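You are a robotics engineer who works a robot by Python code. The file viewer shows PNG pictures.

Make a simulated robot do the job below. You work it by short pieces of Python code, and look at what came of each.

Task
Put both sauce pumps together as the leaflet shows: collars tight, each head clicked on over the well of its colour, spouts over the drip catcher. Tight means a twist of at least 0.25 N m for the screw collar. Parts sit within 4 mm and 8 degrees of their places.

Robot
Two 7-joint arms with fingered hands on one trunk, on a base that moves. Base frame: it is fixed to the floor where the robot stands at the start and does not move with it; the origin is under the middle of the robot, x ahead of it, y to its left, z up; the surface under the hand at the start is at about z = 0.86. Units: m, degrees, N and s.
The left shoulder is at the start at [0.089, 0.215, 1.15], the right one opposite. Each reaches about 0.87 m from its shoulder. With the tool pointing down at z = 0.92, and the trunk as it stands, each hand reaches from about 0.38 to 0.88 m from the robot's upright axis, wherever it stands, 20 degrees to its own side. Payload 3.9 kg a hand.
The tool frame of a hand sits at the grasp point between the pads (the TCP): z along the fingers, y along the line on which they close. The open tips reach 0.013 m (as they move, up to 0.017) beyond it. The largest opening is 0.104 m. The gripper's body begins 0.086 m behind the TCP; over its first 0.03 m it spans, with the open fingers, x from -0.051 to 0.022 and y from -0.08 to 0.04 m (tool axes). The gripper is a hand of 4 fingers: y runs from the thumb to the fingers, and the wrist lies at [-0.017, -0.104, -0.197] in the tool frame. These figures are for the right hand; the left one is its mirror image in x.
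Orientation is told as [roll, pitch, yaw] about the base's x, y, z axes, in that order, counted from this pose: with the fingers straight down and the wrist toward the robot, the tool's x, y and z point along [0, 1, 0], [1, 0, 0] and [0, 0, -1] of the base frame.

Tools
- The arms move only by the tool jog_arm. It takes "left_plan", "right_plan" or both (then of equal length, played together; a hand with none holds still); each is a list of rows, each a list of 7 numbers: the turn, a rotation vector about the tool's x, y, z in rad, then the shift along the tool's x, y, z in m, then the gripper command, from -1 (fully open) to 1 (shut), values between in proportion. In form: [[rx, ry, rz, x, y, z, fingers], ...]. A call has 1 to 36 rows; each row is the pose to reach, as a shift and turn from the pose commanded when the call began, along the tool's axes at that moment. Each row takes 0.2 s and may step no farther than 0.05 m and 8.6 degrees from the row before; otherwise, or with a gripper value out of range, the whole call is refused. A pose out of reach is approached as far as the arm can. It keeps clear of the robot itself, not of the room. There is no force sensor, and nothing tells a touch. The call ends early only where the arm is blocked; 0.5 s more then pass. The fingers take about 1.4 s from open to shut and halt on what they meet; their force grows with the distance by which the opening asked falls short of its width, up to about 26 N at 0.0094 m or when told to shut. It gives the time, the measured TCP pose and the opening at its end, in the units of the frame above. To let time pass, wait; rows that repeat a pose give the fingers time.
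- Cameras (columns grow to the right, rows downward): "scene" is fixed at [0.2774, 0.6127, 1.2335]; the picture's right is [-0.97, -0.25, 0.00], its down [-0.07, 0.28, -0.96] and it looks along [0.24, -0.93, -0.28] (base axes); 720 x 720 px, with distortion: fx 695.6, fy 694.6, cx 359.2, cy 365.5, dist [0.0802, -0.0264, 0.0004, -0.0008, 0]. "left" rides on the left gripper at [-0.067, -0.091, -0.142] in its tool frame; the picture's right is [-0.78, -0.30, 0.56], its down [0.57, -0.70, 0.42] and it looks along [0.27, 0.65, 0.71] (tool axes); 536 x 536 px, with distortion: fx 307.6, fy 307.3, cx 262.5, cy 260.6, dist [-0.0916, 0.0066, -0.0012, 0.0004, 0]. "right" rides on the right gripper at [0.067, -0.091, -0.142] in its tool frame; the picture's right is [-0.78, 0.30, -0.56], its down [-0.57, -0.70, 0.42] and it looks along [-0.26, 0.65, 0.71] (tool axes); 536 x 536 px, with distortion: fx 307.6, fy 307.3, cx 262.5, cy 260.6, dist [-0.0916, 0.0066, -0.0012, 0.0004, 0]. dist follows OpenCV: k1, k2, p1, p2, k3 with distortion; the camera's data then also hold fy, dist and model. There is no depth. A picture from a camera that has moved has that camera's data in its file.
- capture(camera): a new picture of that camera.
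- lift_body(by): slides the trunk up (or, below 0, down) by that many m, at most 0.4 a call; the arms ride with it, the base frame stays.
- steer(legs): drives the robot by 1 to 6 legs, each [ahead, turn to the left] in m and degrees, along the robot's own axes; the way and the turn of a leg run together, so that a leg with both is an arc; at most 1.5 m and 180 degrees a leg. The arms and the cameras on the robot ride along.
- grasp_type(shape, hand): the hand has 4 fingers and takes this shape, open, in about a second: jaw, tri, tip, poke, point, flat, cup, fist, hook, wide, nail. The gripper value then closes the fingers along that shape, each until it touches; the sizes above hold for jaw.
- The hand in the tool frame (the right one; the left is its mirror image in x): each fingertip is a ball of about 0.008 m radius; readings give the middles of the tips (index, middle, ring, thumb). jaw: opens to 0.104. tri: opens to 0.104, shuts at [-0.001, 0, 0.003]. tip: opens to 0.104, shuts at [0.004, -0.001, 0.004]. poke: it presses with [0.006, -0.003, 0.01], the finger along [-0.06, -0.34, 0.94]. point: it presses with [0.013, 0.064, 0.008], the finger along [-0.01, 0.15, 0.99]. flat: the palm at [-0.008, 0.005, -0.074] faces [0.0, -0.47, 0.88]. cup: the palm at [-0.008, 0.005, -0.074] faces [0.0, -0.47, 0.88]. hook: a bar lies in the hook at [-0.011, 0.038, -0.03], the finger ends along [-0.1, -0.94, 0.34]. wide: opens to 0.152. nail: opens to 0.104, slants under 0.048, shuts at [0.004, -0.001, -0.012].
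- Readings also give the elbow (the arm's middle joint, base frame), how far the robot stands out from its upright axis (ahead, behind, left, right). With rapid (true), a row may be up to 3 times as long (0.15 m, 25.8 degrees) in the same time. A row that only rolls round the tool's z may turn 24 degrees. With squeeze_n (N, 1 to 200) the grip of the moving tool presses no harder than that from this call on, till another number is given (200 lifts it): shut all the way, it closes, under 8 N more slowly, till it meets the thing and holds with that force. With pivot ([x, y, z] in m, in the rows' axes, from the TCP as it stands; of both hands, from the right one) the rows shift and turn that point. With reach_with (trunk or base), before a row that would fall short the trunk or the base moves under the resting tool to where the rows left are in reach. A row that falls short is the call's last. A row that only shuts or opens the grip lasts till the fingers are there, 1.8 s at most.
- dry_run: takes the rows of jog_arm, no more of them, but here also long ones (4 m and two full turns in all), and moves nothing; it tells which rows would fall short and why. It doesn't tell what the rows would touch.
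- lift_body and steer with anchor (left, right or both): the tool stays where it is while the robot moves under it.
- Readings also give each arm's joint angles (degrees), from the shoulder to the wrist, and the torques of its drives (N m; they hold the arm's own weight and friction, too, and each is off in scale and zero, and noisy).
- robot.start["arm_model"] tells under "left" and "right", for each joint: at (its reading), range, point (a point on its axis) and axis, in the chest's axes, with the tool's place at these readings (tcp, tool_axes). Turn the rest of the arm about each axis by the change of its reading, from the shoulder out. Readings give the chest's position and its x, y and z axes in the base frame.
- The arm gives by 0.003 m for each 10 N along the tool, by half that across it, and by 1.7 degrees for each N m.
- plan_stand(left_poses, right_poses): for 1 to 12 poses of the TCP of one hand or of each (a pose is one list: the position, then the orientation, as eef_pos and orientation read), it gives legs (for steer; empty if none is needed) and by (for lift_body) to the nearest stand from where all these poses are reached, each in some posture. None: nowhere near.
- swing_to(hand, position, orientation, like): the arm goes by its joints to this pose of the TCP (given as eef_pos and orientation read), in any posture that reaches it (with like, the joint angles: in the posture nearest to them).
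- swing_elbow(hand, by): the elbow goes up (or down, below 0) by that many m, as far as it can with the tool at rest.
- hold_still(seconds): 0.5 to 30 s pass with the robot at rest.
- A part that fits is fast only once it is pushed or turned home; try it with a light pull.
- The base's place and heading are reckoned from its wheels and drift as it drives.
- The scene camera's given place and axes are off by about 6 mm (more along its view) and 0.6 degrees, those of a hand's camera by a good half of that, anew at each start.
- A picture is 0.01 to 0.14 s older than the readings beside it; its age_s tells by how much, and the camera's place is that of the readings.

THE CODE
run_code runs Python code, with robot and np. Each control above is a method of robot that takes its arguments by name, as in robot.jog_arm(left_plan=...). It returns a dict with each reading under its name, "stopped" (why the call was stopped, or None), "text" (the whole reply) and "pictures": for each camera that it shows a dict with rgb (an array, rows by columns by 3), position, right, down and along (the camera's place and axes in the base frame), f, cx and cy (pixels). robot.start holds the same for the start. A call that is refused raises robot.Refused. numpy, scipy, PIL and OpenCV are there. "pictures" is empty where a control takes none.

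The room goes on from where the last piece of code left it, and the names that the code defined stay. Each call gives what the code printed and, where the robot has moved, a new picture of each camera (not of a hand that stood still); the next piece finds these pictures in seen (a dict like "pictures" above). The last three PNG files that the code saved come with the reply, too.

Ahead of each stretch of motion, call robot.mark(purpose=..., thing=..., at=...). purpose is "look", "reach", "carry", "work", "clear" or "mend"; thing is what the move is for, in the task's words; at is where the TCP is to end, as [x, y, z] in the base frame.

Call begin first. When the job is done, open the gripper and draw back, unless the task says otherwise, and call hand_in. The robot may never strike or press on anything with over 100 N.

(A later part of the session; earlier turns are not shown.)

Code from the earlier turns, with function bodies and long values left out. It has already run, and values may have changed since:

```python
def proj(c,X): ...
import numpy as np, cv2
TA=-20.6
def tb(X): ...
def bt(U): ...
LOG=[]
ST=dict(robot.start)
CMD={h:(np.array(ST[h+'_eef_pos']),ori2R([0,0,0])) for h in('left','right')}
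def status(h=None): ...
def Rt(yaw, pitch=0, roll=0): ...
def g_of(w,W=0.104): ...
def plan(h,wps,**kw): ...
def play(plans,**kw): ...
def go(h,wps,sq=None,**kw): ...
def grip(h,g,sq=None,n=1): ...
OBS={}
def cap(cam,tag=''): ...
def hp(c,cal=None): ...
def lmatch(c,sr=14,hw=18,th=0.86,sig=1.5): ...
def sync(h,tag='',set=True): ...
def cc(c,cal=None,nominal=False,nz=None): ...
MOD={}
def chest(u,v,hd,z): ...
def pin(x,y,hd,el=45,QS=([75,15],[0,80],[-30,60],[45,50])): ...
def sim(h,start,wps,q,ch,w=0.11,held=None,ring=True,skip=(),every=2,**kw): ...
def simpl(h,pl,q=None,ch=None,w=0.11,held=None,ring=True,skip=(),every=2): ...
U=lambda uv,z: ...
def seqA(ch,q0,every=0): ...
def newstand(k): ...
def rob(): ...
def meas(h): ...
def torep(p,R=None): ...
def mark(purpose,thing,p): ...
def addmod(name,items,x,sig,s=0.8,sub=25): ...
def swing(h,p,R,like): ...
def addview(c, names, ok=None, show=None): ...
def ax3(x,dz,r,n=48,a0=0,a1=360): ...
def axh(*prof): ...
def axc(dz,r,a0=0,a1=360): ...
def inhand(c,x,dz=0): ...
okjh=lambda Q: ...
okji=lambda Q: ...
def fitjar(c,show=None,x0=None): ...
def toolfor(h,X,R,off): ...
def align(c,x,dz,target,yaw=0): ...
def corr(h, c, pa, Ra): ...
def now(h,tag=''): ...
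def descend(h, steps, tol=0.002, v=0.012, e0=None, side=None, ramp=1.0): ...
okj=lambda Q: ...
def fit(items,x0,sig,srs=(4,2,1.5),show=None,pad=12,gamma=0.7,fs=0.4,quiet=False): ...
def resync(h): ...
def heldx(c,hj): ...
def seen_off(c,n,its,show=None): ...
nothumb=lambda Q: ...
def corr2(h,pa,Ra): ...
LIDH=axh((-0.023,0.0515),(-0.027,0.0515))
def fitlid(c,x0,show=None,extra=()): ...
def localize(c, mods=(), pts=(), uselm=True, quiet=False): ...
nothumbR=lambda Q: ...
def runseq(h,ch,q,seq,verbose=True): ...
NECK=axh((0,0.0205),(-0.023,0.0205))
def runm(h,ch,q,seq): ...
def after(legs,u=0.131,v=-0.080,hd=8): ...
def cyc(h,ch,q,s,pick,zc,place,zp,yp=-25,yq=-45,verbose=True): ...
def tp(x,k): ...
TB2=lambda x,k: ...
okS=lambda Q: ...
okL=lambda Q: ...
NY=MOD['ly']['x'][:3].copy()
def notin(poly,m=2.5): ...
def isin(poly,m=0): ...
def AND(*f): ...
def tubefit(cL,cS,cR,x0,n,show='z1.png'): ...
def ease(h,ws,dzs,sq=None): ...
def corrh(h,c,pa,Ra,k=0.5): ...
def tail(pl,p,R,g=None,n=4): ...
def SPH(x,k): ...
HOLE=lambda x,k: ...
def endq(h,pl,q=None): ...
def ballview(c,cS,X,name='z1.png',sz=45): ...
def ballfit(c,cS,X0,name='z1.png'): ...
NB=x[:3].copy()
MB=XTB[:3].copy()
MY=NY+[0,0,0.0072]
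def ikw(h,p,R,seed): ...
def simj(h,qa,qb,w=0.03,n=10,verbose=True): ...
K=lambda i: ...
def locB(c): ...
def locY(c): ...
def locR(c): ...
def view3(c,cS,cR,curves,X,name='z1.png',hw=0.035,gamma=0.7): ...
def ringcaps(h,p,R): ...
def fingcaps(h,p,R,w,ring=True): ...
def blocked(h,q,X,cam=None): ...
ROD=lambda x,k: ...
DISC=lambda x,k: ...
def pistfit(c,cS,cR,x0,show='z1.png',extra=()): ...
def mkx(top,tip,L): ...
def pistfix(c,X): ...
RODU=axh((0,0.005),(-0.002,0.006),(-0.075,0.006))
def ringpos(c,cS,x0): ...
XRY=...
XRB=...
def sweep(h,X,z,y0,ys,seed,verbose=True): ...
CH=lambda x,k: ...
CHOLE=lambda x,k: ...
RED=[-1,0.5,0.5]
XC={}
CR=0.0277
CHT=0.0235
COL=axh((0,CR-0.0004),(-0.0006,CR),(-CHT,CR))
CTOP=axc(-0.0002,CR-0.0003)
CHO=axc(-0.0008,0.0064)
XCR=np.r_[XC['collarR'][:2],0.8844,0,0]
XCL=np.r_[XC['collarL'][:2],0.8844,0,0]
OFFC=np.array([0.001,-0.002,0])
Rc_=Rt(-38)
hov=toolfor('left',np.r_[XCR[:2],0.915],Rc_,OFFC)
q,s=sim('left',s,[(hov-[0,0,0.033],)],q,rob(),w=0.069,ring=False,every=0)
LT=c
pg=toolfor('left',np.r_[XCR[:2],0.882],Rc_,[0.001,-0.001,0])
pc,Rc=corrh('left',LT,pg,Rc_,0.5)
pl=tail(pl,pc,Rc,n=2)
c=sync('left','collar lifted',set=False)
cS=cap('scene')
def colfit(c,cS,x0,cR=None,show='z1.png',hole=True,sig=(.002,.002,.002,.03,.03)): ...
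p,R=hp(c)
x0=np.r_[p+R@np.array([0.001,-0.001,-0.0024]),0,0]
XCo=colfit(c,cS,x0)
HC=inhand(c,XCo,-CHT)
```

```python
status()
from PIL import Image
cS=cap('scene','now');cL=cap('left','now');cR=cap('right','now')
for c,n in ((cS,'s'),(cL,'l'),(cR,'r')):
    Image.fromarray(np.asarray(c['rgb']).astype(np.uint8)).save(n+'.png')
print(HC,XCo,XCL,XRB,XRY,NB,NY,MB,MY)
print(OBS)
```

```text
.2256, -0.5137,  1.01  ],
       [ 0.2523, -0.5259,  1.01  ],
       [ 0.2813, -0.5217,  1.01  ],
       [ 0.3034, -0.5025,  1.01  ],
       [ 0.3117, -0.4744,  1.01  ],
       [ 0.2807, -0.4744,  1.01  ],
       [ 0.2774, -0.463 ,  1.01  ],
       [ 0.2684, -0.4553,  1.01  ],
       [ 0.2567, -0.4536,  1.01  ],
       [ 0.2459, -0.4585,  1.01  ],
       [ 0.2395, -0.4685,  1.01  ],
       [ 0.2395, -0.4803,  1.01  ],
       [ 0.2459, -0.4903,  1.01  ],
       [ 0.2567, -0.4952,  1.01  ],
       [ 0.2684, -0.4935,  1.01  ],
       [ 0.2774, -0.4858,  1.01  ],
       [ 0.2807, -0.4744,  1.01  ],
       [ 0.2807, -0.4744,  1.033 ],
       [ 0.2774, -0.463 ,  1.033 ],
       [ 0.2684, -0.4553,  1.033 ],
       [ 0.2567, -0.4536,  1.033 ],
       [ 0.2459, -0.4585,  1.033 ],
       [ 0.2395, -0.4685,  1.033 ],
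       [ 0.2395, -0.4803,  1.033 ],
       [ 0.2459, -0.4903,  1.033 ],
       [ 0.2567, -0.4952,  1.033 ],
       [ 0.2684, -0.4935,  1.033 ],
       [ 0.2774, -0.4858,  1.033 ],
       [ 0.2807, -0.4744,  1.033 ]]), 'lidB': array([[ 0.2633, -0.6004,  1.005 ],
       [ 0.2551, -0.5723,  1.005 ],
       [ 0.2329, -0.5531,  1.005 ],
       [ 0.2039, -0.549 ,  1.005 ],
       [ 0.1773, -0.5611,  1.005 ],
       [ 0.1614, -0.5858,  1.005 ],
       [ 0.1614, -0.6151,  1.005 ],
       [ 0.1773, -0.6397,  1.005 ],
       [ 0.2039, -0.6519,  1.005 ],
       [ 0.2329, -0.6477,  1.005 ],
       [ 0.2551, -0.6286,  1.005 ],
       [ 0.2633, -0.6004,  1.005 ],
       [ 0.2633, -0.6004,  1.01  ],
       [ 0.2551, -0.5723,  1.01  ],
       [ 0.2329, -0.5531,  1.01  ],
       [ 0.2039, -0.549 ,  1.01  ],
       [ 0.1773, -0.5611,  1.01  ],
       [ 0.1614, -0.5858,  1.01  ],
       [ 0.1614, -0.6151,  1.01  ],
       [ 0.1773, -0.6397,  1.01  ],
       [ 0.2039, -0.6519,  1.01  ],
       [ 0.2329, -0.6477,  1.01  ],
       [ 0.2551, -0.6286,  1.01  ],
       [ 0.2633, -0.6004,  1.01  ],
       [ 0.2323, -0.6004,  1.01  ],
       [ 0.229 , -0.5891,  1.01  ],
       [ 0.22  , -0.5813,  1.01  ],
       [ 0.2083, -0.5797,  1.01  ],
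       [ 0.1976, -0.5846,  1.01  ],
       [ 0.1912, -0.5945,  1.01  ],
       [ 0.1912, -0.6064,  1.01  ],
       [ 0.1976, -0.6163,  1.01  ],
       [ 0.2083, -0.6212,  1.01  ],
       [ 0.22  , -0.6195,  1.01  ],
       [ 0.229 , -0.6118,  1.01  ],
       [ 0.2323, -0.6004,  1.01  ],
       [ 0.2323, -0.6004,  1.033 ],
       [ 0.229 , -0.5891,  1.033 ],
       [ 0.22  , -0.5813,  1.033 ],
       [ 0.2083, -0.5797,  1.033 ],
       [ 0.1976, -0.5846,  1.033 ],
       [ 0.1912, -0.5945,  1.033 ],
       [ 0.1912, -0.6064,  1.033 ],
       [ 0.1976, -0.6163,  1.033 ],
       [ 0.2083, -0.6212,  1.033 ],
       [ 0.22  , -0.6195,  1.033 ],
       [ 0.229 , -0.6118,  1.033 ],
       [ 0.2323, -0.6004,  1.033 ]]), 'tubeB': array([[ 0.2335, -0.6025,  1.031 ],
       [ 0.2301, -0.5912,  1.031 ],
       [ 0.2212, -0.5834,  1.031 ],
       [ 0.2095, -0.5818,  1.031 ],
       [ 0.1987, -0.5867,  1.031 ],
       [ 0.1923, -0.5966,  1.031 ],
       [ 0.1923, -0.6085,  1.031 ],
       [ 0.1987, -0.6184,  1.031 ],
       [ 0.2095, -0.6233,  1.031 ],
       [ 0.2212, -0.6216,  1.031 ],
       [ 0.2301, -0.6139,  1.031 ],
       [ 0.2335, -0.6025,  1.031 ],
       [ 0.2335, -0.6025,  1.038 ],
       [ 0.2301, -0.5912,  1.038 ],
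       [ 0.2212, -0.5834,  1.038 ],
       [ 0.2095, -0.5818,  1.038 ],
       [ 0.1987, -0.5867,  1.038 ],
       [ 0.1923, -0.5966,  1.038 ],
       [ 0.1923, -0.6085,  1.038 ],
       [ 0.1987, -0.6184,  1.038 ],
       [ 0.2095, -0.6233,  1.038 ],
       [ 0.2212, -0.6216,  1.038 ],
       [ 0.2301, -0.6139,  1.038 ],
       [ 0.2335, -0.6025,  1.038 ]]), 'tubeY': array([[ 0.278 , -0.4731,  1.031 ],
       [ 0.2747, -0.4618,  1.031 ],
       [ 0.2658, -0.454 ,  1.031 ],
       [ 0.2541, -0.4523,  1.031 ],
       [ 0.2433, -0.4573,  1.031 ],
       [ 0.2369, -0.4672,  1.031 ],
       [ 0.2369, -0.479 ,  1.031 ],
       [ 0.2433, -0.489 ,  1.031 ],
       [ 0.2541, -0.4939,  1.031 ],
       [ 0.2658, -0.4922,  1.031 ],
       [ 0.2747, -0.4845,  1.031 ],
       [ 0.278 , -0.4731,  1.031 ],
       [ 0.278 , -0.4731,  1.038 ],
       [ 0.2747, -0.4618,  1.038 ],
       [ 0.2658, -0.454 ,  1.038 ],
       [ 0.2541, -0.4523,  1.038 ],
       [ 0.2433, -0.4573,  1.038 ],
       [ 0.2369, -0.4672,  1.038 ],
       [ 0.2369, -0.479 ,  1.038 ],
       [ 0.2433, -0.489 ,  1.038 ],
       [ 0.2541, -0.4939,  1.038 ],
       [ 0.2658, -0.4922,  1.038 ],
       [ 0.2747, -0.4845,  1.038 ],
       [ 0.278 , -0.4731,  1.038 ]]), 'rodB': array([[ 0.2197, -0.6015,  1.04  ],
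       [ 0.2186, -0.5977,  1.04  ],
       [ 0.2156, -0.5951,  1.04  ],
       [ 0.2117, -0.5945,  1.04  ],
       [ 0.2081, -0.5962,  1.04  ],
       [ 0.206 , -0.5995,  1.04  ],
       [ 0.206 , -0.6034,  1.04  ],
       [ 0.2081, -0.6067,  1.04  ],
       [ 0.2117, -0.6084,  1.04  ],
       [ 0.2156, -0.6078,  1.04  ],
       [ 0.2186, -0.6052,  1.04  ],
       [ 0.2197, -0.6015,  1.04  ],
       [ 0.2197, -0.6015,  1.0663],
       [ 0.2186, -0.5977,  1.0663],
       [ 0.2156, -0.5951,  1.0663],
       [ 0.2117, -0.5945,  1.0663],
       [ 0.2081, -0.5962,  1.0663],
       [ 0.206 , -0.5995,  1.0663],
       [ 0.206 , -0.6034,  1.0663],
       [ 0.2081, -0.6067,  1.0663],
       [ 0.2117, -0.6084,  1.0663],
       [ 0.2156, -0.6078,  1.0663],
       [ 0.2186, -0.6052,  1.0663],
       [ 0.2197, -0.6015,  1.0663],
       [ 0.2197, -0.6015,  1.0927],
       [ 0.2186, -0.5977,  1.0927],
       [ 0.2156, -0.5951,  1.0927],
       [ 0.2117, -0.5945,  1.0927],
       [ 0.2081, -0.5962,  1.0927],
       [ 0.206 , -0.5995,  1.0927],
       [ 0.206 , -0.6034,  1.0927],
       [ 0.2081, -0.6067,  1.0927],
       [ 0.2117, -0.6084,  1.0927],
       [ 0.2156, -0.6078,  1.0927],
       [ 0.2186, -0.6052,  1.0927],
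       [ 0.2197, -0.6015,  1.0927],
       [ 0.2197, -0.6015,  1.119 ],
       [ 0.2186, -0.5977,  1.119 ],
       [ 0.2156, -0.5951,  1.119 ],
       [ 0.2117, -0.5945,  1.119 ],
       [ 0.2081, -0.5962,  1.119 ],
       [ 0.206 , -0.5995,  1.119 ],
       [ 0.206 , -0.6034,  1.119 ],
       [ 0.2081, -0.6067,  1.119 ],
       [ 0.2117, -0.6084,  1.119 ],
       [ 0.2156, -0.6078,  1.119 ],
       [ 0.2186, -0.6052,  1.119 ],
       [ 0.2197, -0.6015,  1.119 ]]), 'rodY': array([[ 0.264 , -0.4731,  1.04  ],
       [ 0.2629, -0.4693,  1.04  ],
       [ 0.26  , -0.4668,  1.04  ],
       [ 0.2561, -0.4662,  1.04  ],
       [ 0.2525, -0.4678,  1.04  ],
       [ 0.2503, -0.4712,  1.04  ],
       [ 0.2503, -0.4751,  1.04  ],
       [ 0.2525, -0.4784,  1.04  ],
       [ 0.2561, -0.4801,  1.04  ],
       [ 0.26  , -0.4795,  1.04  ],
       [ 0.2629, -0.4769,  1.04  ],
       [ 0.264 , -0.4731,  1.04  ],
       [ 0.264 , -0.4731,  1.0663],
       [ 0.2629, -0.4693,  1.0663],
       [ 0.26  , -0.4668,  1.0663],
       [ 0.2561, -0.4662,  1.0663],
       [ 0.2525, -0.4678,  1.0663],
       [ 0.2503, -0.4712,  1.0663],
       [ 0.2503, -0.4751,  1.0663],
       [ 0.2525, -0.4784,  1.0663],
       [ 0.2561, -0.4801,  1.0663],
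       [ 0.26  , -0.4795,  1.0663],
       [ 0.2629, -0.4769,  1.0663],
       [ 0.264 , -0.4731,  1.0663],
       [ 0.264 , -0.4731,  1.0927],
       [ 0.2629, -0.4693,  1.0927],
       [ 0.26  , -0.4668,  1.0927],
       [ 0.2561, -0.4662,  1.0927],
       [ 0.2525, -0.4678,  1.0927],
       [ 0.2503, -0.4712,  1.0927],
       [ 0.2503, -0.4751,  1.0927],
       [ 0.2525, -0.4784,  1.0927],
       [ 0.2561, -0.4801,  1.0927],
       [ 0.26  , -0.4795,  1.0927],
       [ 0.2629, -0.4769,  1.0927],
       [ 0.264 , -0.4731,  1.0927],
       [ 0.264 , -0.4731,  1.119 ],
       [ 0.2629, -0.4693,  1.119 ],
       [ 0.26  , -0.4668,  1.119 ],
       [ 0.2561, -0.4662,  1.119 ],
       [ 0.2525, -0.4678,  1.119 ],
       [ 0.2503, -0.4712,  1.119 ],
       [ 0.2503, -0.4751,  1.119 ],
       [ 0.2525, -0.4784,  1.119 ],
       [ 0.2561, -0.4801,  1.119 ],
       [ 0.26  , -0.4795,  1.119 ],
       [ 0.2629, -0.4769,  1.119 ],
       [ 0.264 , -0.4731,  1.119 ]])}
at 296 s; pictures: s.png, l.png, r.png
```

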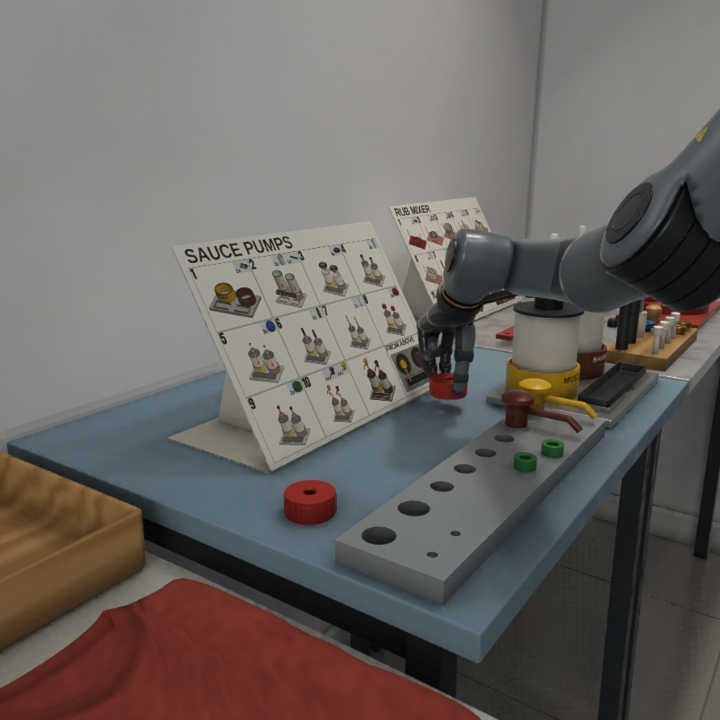

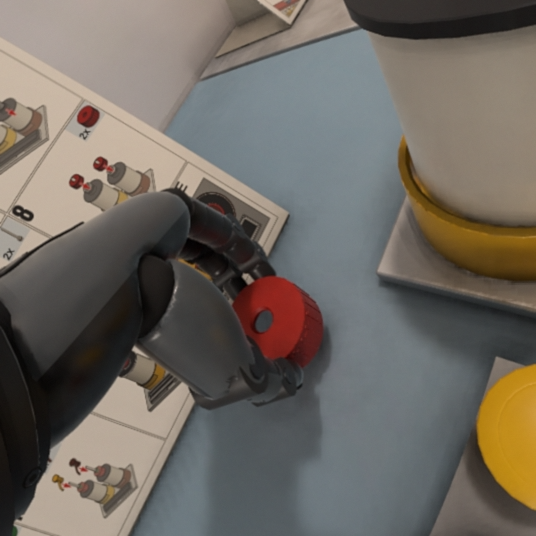

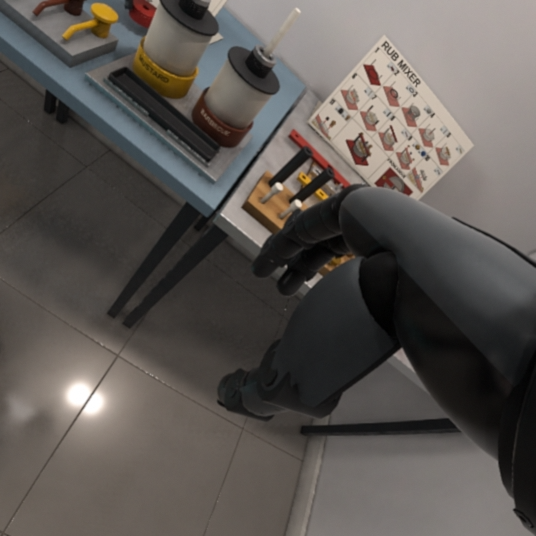

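```python
status()
print(HC,XCo,XCL,XRB,XRY,NB,NY,MB,MY,sep='\n')
print(list(OBS.keys()), TA, CR, CHT)
print(list(MOD.keys()))
print(robot.start['arm_model']['left'])
```

```text
left p [ 0.3958 -0.3967  0.907 ] tb [ 0.5101 -0.2321  0.907 ] ori [0.1, -0.2, -58.5] w 0.0478 err mm [ 0.4 -0.3  0.1] deg [-0.18 -0.06 -0.17]
   q [27.1, 16.6, -33.1, 67.5, 18.3, -46.2, 17.1] elb [0.17  0.064 1.161] tq [16.09, 1.86, 5.32, 8.12, -1.03, 0.77, 0.14]
right p [-0.2586 -0.5691  1.1012] tb [-0.0418 -0.6237  1.1012] ori [-1.5, 0.6, -19.2] w 0.0632 err mm [-0.9  0.3  0.9] deg [ 0.07 -0.   -0.13]
   q [-43.9, 26.2, 38.7, 142.8, 68.0, -77.9, -30.8] elb [-0.379 -0.396  1.216] tq [-0.77, 6.04, 4.98, 5.17, -0.56, 0.55, 0.02]
   t 296.4 stopped None chest [-0.1742, -0.0564, 1.4026] [-0.1751, -0.056, -41.4]
(array([ 0.0009, -0.0009, -0.0002]), array([ 0.0076, -0.0076, -0.9999]))
[ 0.3955 -0.3957  0.9086 -0.0108 -0.0012]
[ 0.4992 -0.0388  0.8844  0.      0.    ]
[ 0.2118 -0.6008  1.1173 -0.0172 -0.0175]
[ 0.2568 -0.473   1.117   0.0051  0.0079]
[ 0.2124 -0.601   1.0311]
[ 0.257  -0.4731  1.031 ]
[ 0.2127 -0.6015  1.0383]
[ 0.257  -0.4731  1.0382]
['leaflet', 'heads', 'wells', 'strut', 'jarB', 'jarY', 'lidY', 'lidB', 'tubeB', 'tubeY', 'rodB', 'rodY'] -20.6 0.0277 0.0235
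['wy', 'wb', 'jy', 'jb', 'ly', 'lb']
{'at': [113.69, 43.72, -62.9, 87.16, -96.99, 97.93, -112.59], 'range': [[-66.0, 170.0], [-23.0, 147.0], [-147.0, 147.0], [2.0, 144.0], [-164.0, 164.0], [-115.0, 115.0], [-172.0, 172.0]], 'point': [[0.0698, 0.1537, 0.0001], [0.0887, 0.2147, 0.0276], [0.1597, 0.2425, 0.0688], [0.3309, 0.2797, 0.1745], [0.3792, 0.1909, 0.2252], [0.3851, -0.0447, 0.2695], [0.4182, -0.0447, 0.2256]], 'axis': [[0.0, -0.9554, -0.2954], [-0.4019, -0.2705, 0.8748], [-0.8192, -0.3206, -0.4755], [0.5442, -0.1728, -0.821], [-0.2214, 0.9143, -0.3392], [0.737, 0.3846, 0.5558], [-0.6019, -0.0004, 0.7986]], 'slides': [False, False, False, False, False, False, False], 'tcp': [0.4896, -0.0614, 0.073], 'tool_axes': [[-0.0007, 1.0, 0.0001], [1.0, 0.0007, 0.0001], [0.0001, 0.0001, -1.0]]}
at 296 s; pictures: none, as the robot has not moved
```

```python
p0,R0_=CMD['left']
print(tb(p0),tb(XRB[:3]),tb(NB))
def collar_tool(top,yaw):
    R=Rt(yaw);return np.array(top)-R@HC[0],R
for yaw in (5,0,-10):
    top=np.r_[XRB[:2],1.155]
    ph,Rh=collar_tool(top,yaw)
    wps=[(bt([0.495,-0.238,0.98]),Rt(-36)),(bt([0.475,-0.255,1.165]),Rt(-25)),(bt([0.44,-0.36,1.172]),Rt((yaw-25)/2)),(ph,Rh)]
    pl=plan('left',wps,v=0.04,blend=0.04)
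    print('yaw',yaw,len(pl))
    q,st=simpl('left',pl,w=0.055,held=(0,0.012,0.03),ring=False,every=2 if yaw==5 else 0)
    # down
    pd,Rd=collar_tool(np.r_[NB[:2],1.046],yaw)
    q2,st2=sim('left',st,[(pd,Rd)],q,rob(),w=0.055,ring=False,every=0,skip=('rodB','tubeB','lidB'))
    q3,st3_=sim('left',st2,[(pd,Rt(-45)),(pd,Rt(-95))],q2,rob(),w=0.055,ring=False,every=0,skip=('rodB','tubeB','lidB'))
```

```text
[ 0.5096 -0.232   0.9069] [ 0.4096 -0.4878  1.1173] [ 0.4103 -0.4878  1.0311]
yaw 5 15
   [ 0.508 -0.233  0.916] [ 26.  17. -33.  70.  18. -48.  18.] 0.0002 [0.16 0.06 1.16] [(0.037, 'fing', 'leaflet'), (0.042, 'held', 'leaflet')]
   [ 0.496 -0.238  0.983] [ 25.  19. -31.  83.  16. -60.  22.] 0.0 [0.16 0.07 1.16] [(0.063, 'held', 'lidY'), (0.065, 'held', 'jarY')]
   [ 0.486 -0.245  1.06 ] [ 27.  18. -29.  94.  13. -73.  27.] 0.0 [0.17 0.07 1.17] [(0.058, 'held', 'lidY'), (0.064, 'held', 'jarY')]
   [ 0.478 -0.254  1.136] [ 32.  17. -27. 100.  12. -86.  32.] 0.0 [0.19 0.05 1.18] [(0.084, 'held', 'rodY'), (0.102, 'held', 'lidY')]
   [ 0.459 -0.302  1.168] [ 39.  11. -31.  96.   5. -93.  44.] 0.0 [0.2 0.  1.2] [(0.046, 'held', 'rodY'), (0.063, 'thumbtip', 'rodY')]
   [ 0.437 -0.376  1.169] [ 47.   1. -36.  82.  -2. -96.  58.] 0.0001 [ 0.19 -0.06  1.22] [(0.019, 'held', 'rodY'), (0.038, 'thumbtip', 'rodY')]
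   [ 0.419 -0.451  1.16 ] [ 59. -10. -38.  59.  -3. -94.  73.] 0.0 [ 0.18 -0.13  1.26] [(0.012, 'held', 'rodB'), (0.043, 'thumbtip', 'rodB')]
   [ 0.411 -0.489  1.155] [ 69. -17. -38.  42.  -1. -90.  80.] 0.0001 [ 0.16 -0.17  1.3 ] [(-0.005, 'held', 'rodB'), (0.033, 'thumbtip', 'rodB')]
worst (-0.005, 'held', 'rodB', 13) emax 0.0002 q [ 69. -17. -38.  42.  -1. -90.  80.]
worst (0.03, 'fing', 'jarB', 4) emax 0.0002 q [ 69. -20. -54.  24.  11. -74.  89.]
worst (0.03, 'fing', 'jarB', 0) emax 0.0002 q [ 68.  -1. -48.  38.  72. -55. -37.]
yaw 0 15
worst (-0.005, 'held', 'rodB', 13) emax 0.0002 q [ 66. -15. -39.  46.  -0. -89.  76.]
worst (0.03, 'fing', 'jarB', 4) emax 0.0001 q [ 63. -19. -45.  29.  -0. -73.  82.]
worst (0.03, 'fing', 'jarB', 0) emax 0.0002 q [ 66.  -4. -40.  36.  64. -58. -39.]
yaw -10 15
worst (-0.005, 'held', 'rodB', 13) emax 0.0002 q [ 62. -12. -40.  53.   1. -86.  67.]
worst (0.031, 'fing', 'jarB', 4) emax 0.0001 q [ 58. -15. -46.  40.  -0. -72.  73.]
worst (0.03, 'fing', 'jarB', 1) emax 0.0002 q [ 66.  -4. -40.  37.  65. -58. -39.]
at 296 s; pictures: none, as the robot has not moved
```

```python
top=np.r_[XRB[:2],1.152]
ph,Rh=collar_tool(top,0)
mark('carry','red collar',collar_tool(np.r_[NB[:2],1.046],0)[0])
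wps=[(bt([0.495,-0.238,0.98]),Rt(-36)),(bt([0.475,-0.255,1.168]),Rt(-25)),(bt([0.44,-0.36,1.172]),Rt(-12)),(ph+[0,0,0.012],Rh)]
pl=plan('left',wps,v=0.04,blend=0.04,ramp=2.5)
pl=tail(pl,ph,Rh,n=4)
play({'left':pl})
status('left')
c=sync('left','collarB hover');cS=cap('scene');cR=cap('right')
for c_,n in ((cS,'s'),(c,'l'),(cR,'r')):
    Image.fromarray(np.asarray(c_['rgb']).astype(np.uint8)).save(n+'.png')
```

```text
left p [ 0.212  -0.603   1.1517] tb [ 0.4106 -0.4898  1.1517] ori [0.0, -0.2, -20.7] w 0.0477 err mm [-0.3 -1.1 -0.1] deg [-0.05 -0.19 -0.25]
   q [77.7, -0.9, -68.9, 54.3, 34.8, -86.5, 90.8] elb [ 0.23  -0.125  1.344] tq [18.73, 2.06, 8.27, 2.1, -1.82, 0.09, 0.16]
   t 300.9 stopped None chest [-0.1737, -0.0558, 1.403] [-0.1751, -0.056, -41.4]
left #231 true [ 0.2107 -0.6022  1.1525] tb [ 0.4091 -0.4895  1.1525] ori [ -0.05  -0.01 -20.93] err [-1.6 -0.3  0.8] [-0.04  0.01 -0.33] w 0.0477
at 301 s; pictures: scene, left, s.png, l.png, r.png
```

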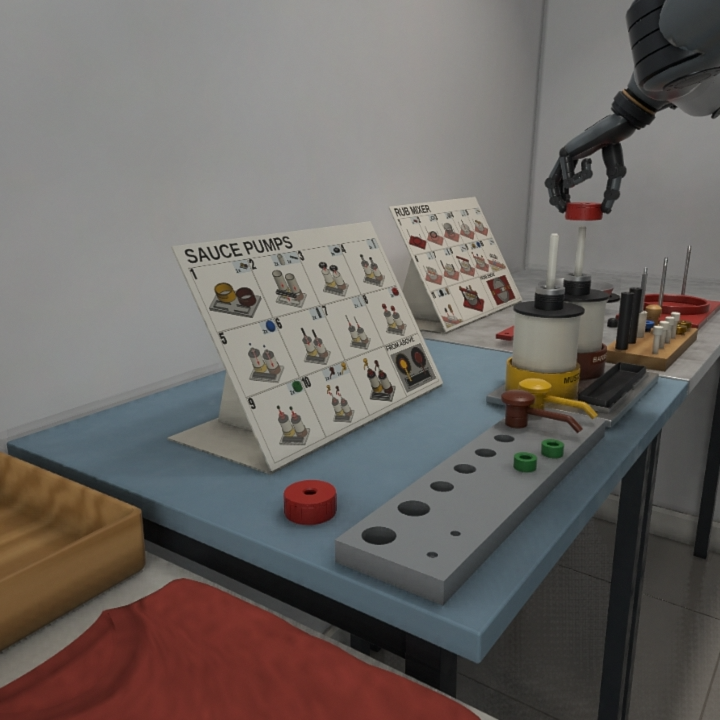

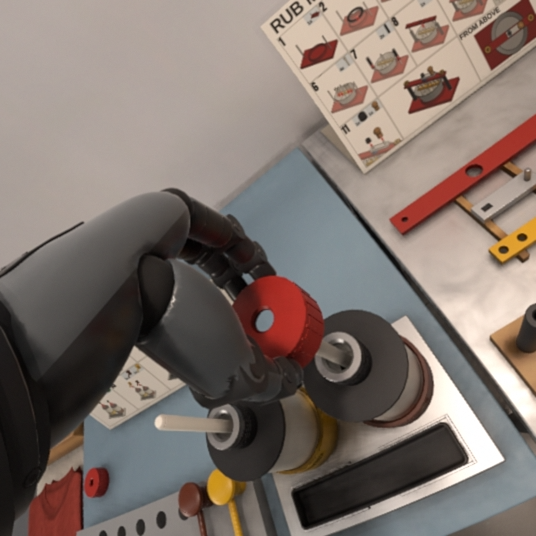

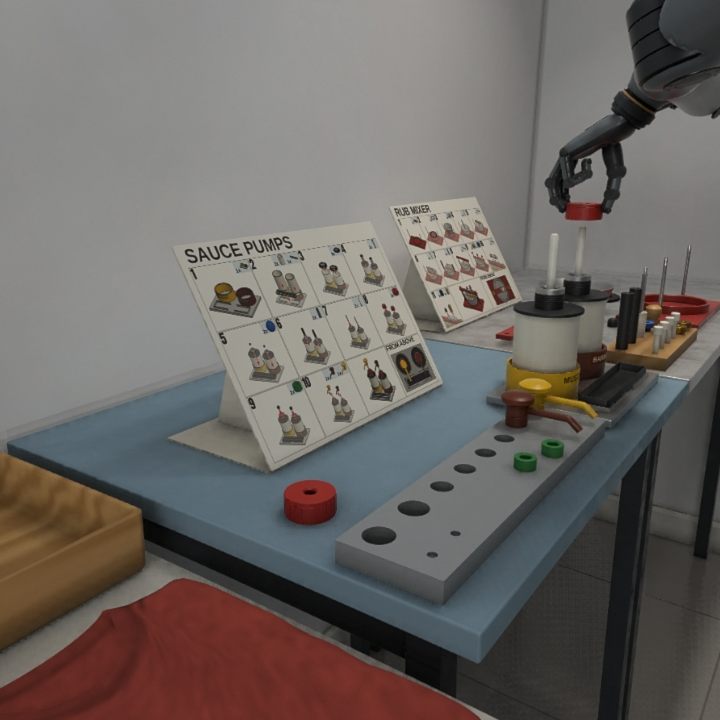

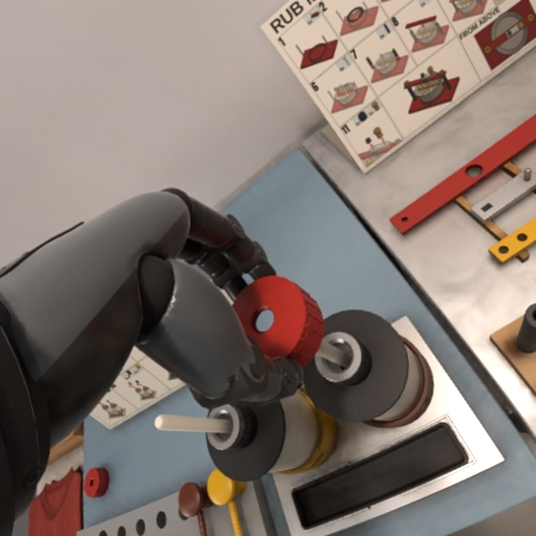

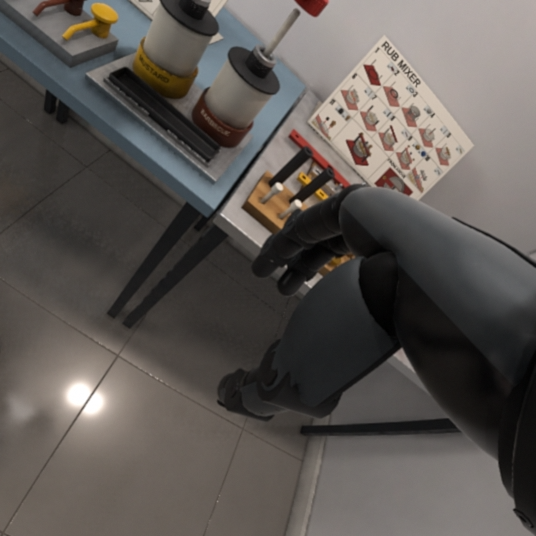

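```python
CMD['left']=(ph,Rh)
localize(c,[('lb',LIDH,dict(pol=1,ok=AND(lambda Q:(Q[:,0]>328)|(Q[:,1]>395)))),('ly',LIDH,dict(pol=1,ok=lambda Q:Q[:,1]>430))],uselm=False)
locR(cR)
x0=heldx(c,HC)
xc=colfit(c,cS,x0,cR=None)
inhand(c,xc)
p,R=hp(c);print(tb(p),tb(xc[:3]),tb(XRB[:3]))
view3(c,cS,cR,[(COL,xc),(RODU,XRB),(NECK,np.r_[NB,0,0])],np.r_[NB[:2],1.105],name='z2.png',hw=0.06)
```

```text
loc #231 [ 3.2  1.  -0.9  1.2 -1.1  0.9] lm 0 [('lb', 132, 0.11), ('ly', 95, 0.08)]
fit [ 0.2121 -0.6007  1.1533  0.0159  0.005 ] sd [0.1 0.1 0.1 3.7 3.3] [(231, 69, 0.18, -0.02), (231, 31, 0.19, -0.07), (231, 5, 1.01, -1.01), (232, 28, 0.05, 0.01)]
  in hand: top [-0.2 -1.8 -1.7] tilt deg (tool x,y) [ 0.71 -0.63] ref [-0.2 -1.8 -1.7]
[ 0.4117 -0.4874  1.1517] [ 0.4099 -0.4876  1.1533] [ 0.4096 -0.4878  1.1173]
at 301 s; pictures: z1.png, z2.png
```

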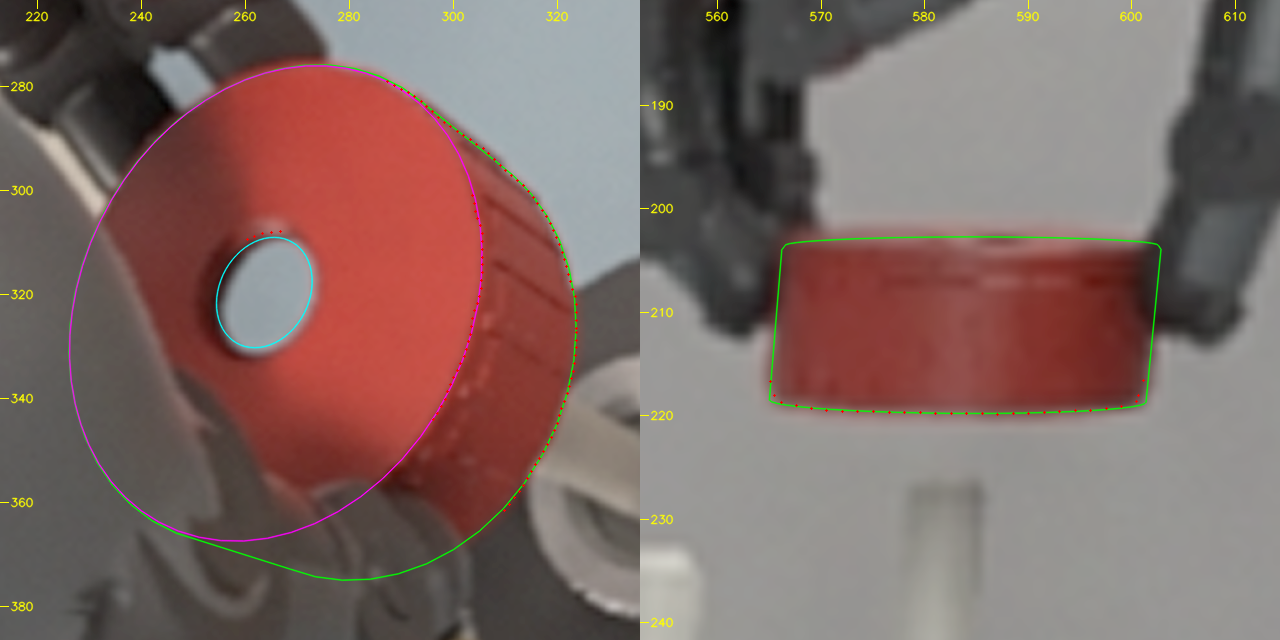

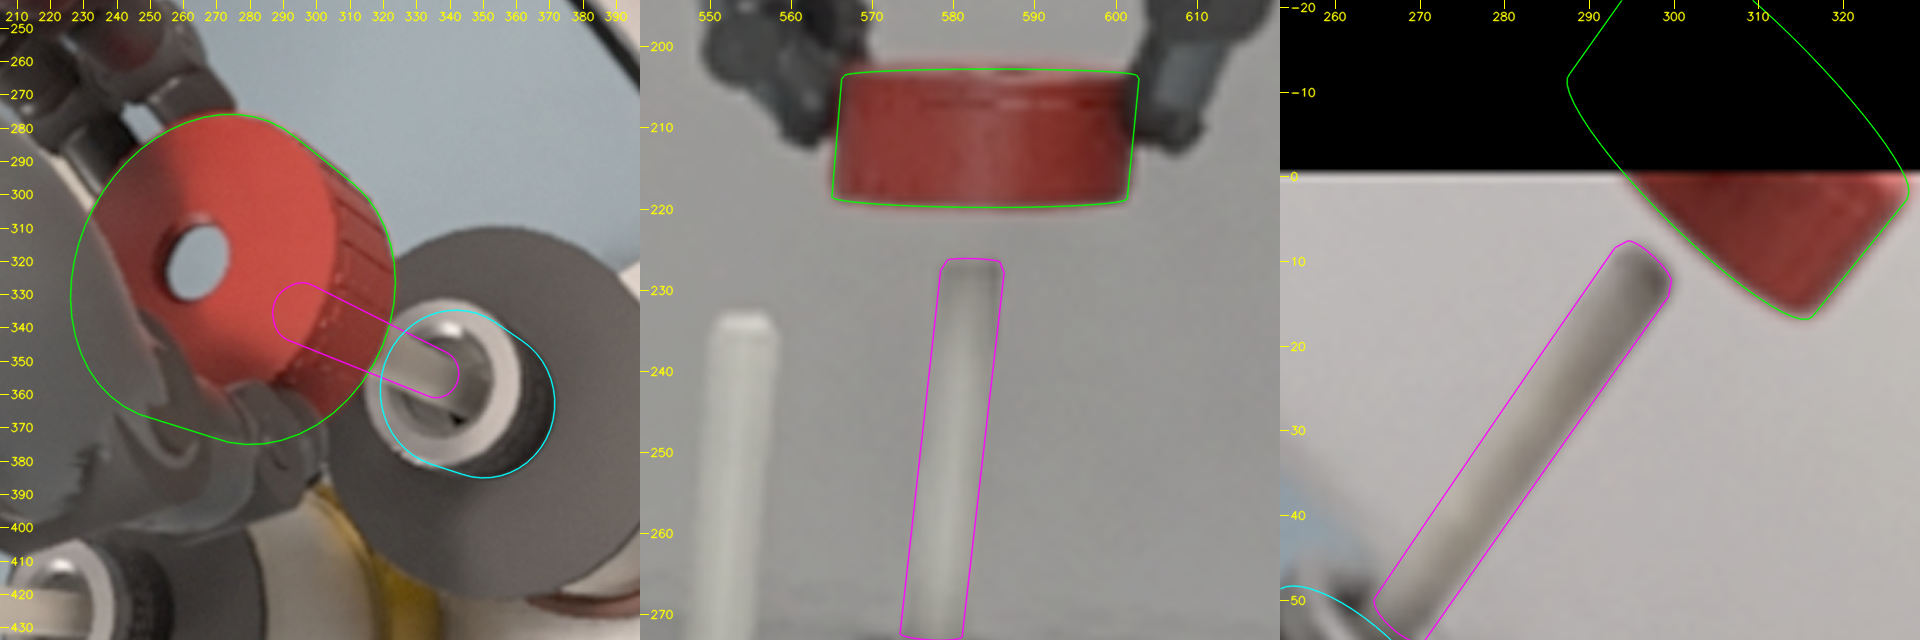

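```python
cp,cRr=CMD['left']
pl=plan('left',[(cp+[-0.0002,0,-0.028],)],v=0.012,ramp=1.5)
pl=tail(pl,cp+[-0.0002,0,-0.045],cRr,n=4)
play({'left':pl})
status('left')
c=sync('left','collarB on rod',set=False);cS=cap('scene');cR=cap('right')
localize(c,[('lb',LIDH,dict(pol=1,ok=AND(lambda Q:(Q[:,0]>328)|(Q[:,1]>400)))),('ly',LIDH,dict(pol=1,ok=lambda Q:Q[:,1]>440))],uselm=False)
locR(cR)
xc=heldx(c,inhand(LOG[231],xc))
view3(c,cS,cR,[(COL,xc),(RODU,XRB),(NECK,np.r_[NB,0,0])],np.r_[NB[:2],1.085],name='z2.png',hw=0.06)
```

```text
left p [ 0.2131 -0.6027  1.107 ] tb [ 0.4115 -0.4891  1.107 ] ori [0.0, -0.2, -20.7] w 0.0477 err mm [ 1.  -0.8  0.2] deg [-0.05 -0.19 -0.25]
   q [78.7, -1.1, -78.7, 51.7, 41.0, -80.1, 95.5] elb [ 0.223 -0.126  1.341] tq [19.72, 2.81, 8.65, 1.02, -1.67, -0.12, 0.11]
   t 302.9 stopped None chest [-0.1753, -0.0562, 1.4032] [-0.1751, -0.056, -41.4]
left #234 true [ 0.212  -0.602   1.1074] tb [ 0.4103 -0.4889  1.1074] ori [  0.03  -0.04 -21.02] err [-0.1 -0.1  0.6] [ 0.01 -0.05 -0.42] w 0.0477
  loc #234 [ 1.2  1.  -0.1 -0.9  0.2  0.4] lm 0 [('lb', 148, 0.11), ('ly', 85, 0.08)]
  in hand: top [-0.2 -1.8 -1.7] tilt deg (tool x,y) [ 0.71 -0.63] ref [-0.2 -1.8 -1.7]
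at 303 s; pictures: scene, left, z2.png
```

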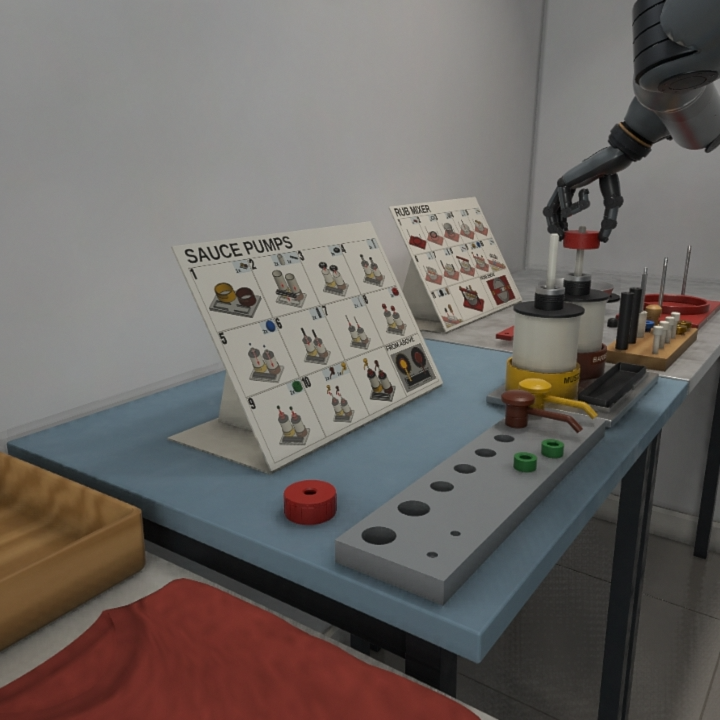

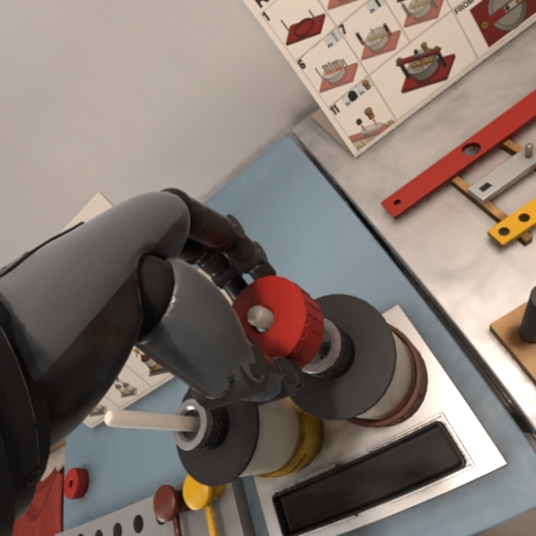

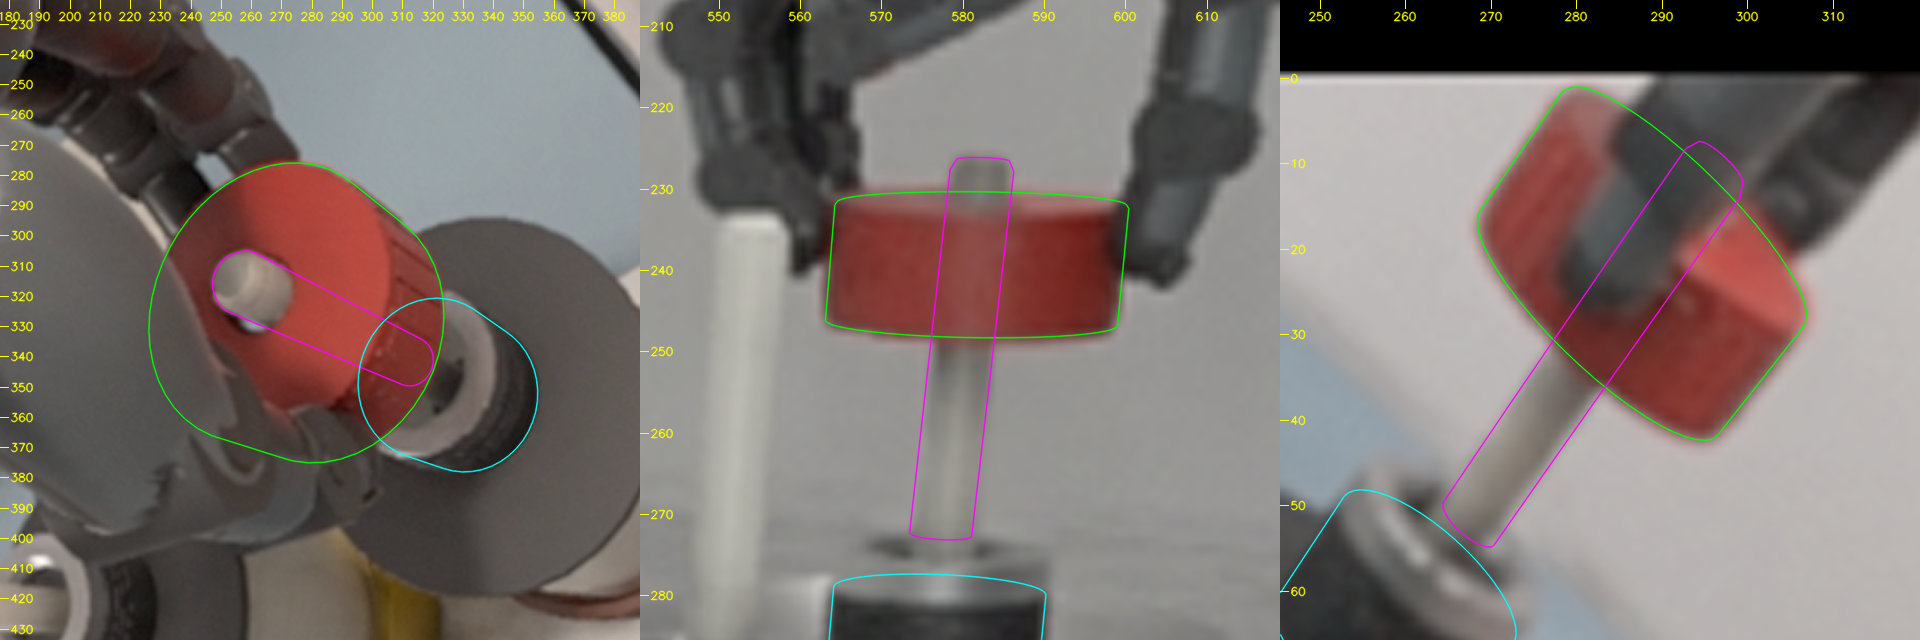

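```python
HC=inhand(LOG[231],colfit(LOG[231],LOG[232],heldx(LOG[231],HC),show=None))
print(tb(xc[:3]),tb(NB),tb(MB))
cp,cRr=CMD['left']
d=np.r_[NB[:2]-xc[:2],0]*0.6
pe=cp+d+[0,0,1.066-xc[2]]
pl=plan('left',[(pe+[0,0,0.010],)],v=0.015,ramp=1.5)
pl=tail(pl,pe,cRr,n=3)
play({'left':pl})
status('left')
c=sync('left','collarB over neck',set=False);cS=cap('scene');cR=cap('right')
localize(c,[('lb',LIDH,dict(pol=1,ok=AND(lambda Q:(Q[:,0]>328)|(Q[:,1]>405)))),('ly',LIDH,dict(pol=1,ok=lambda Q:Q[:,1]>440))],uselm=False)
locR(cR)
xc=colfit(c,cS,heldx(c,HC),hole=False);inhand(c,xc);print(tb(xc[:3]),tb(NB))
view3(c,cS,cR,[(COL,xc),(RODU,XRB),(NECK,np.r_[NB,0,0])],np.r_[NB[:2],1.065],name='z2.png',hw=0.06)
```

```text
fit [ 0.2121 -0.6007  1.1533  0.0159  0.005 ] sd [0.1 0.1 0.1 3.7 3.3] [(231, 69, 0.18, -0.02), (231, 31, 0.19, -0.07), (231, 5, 1.01, -1.01), (232, 28, 0.05, 0.01)]
  in hand: top [-0.2 -1.8 -1.7] tilt deg (tool x,y) [ 0.71 -0.63] ref [-0.2 -1.8 -1.7]
[ 0.4092 -0.4877  1.1089] [ 0.4103 -0.4878  1.0311] [ 0.4107 -0.4882  1.0383]
left p [ 0.2131 -0.6017  1.0647] tb [ 0.4112 -0.4883  1.0647] ori [0.1, -0.3, -20.7] w 0.0477 err mm [0.4 0.4 0.8] deg [ 0.01 -0.32 -0.25]
   q [81.2, -3.3, -91.8, 46.9, 50.5, -72.0, 100.3] elb [ 0.216 -0.139  1.341] tq [18.98, 2.82, 6.8, -1.28, -1.55, -0.11, 0.16]
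   t 304.8 stopped None chest [-0.1755, -0.0564, 1.4043] [-0.1751, -0.056, -41.4]
left #237 true [ 0.2128 -0.6016  1.0652] tb [ 0.4109 -0.4883  1.0652] ori [  0.04  -0.2  -20.94] err [0.1 0.6 1.3] [-0.03 -0.2  -0.34] w 0.0477
  loc #237 [ 0.8  0.9  0.3 -1.1  0.5 -0.9] lm 0 [('lb', 155, 0.13), ('ly', 88, 0.08)]
fit [ 0.2122 -0.6002  1.0661 -0.0011  0.0103] sd [0.1 0.1 0.1 3.8 3.4] [(237, 70, 0.14, 0.04), (237, 31, 0.13, 0.03), (238, 31, 0.25, -0.03)]
  in hand: top [ 0.  -1.5 -0.6] tilt deg (tool x,y) [-0.25 -0.72] ref [ 0.  -1.5 -0.6]
[ 0.4099 -0.4872  1.0661] [ 0.4103 -0.4878  1.0311]
at 305 s; pictures: scene, left, z1.png, z2.png
```

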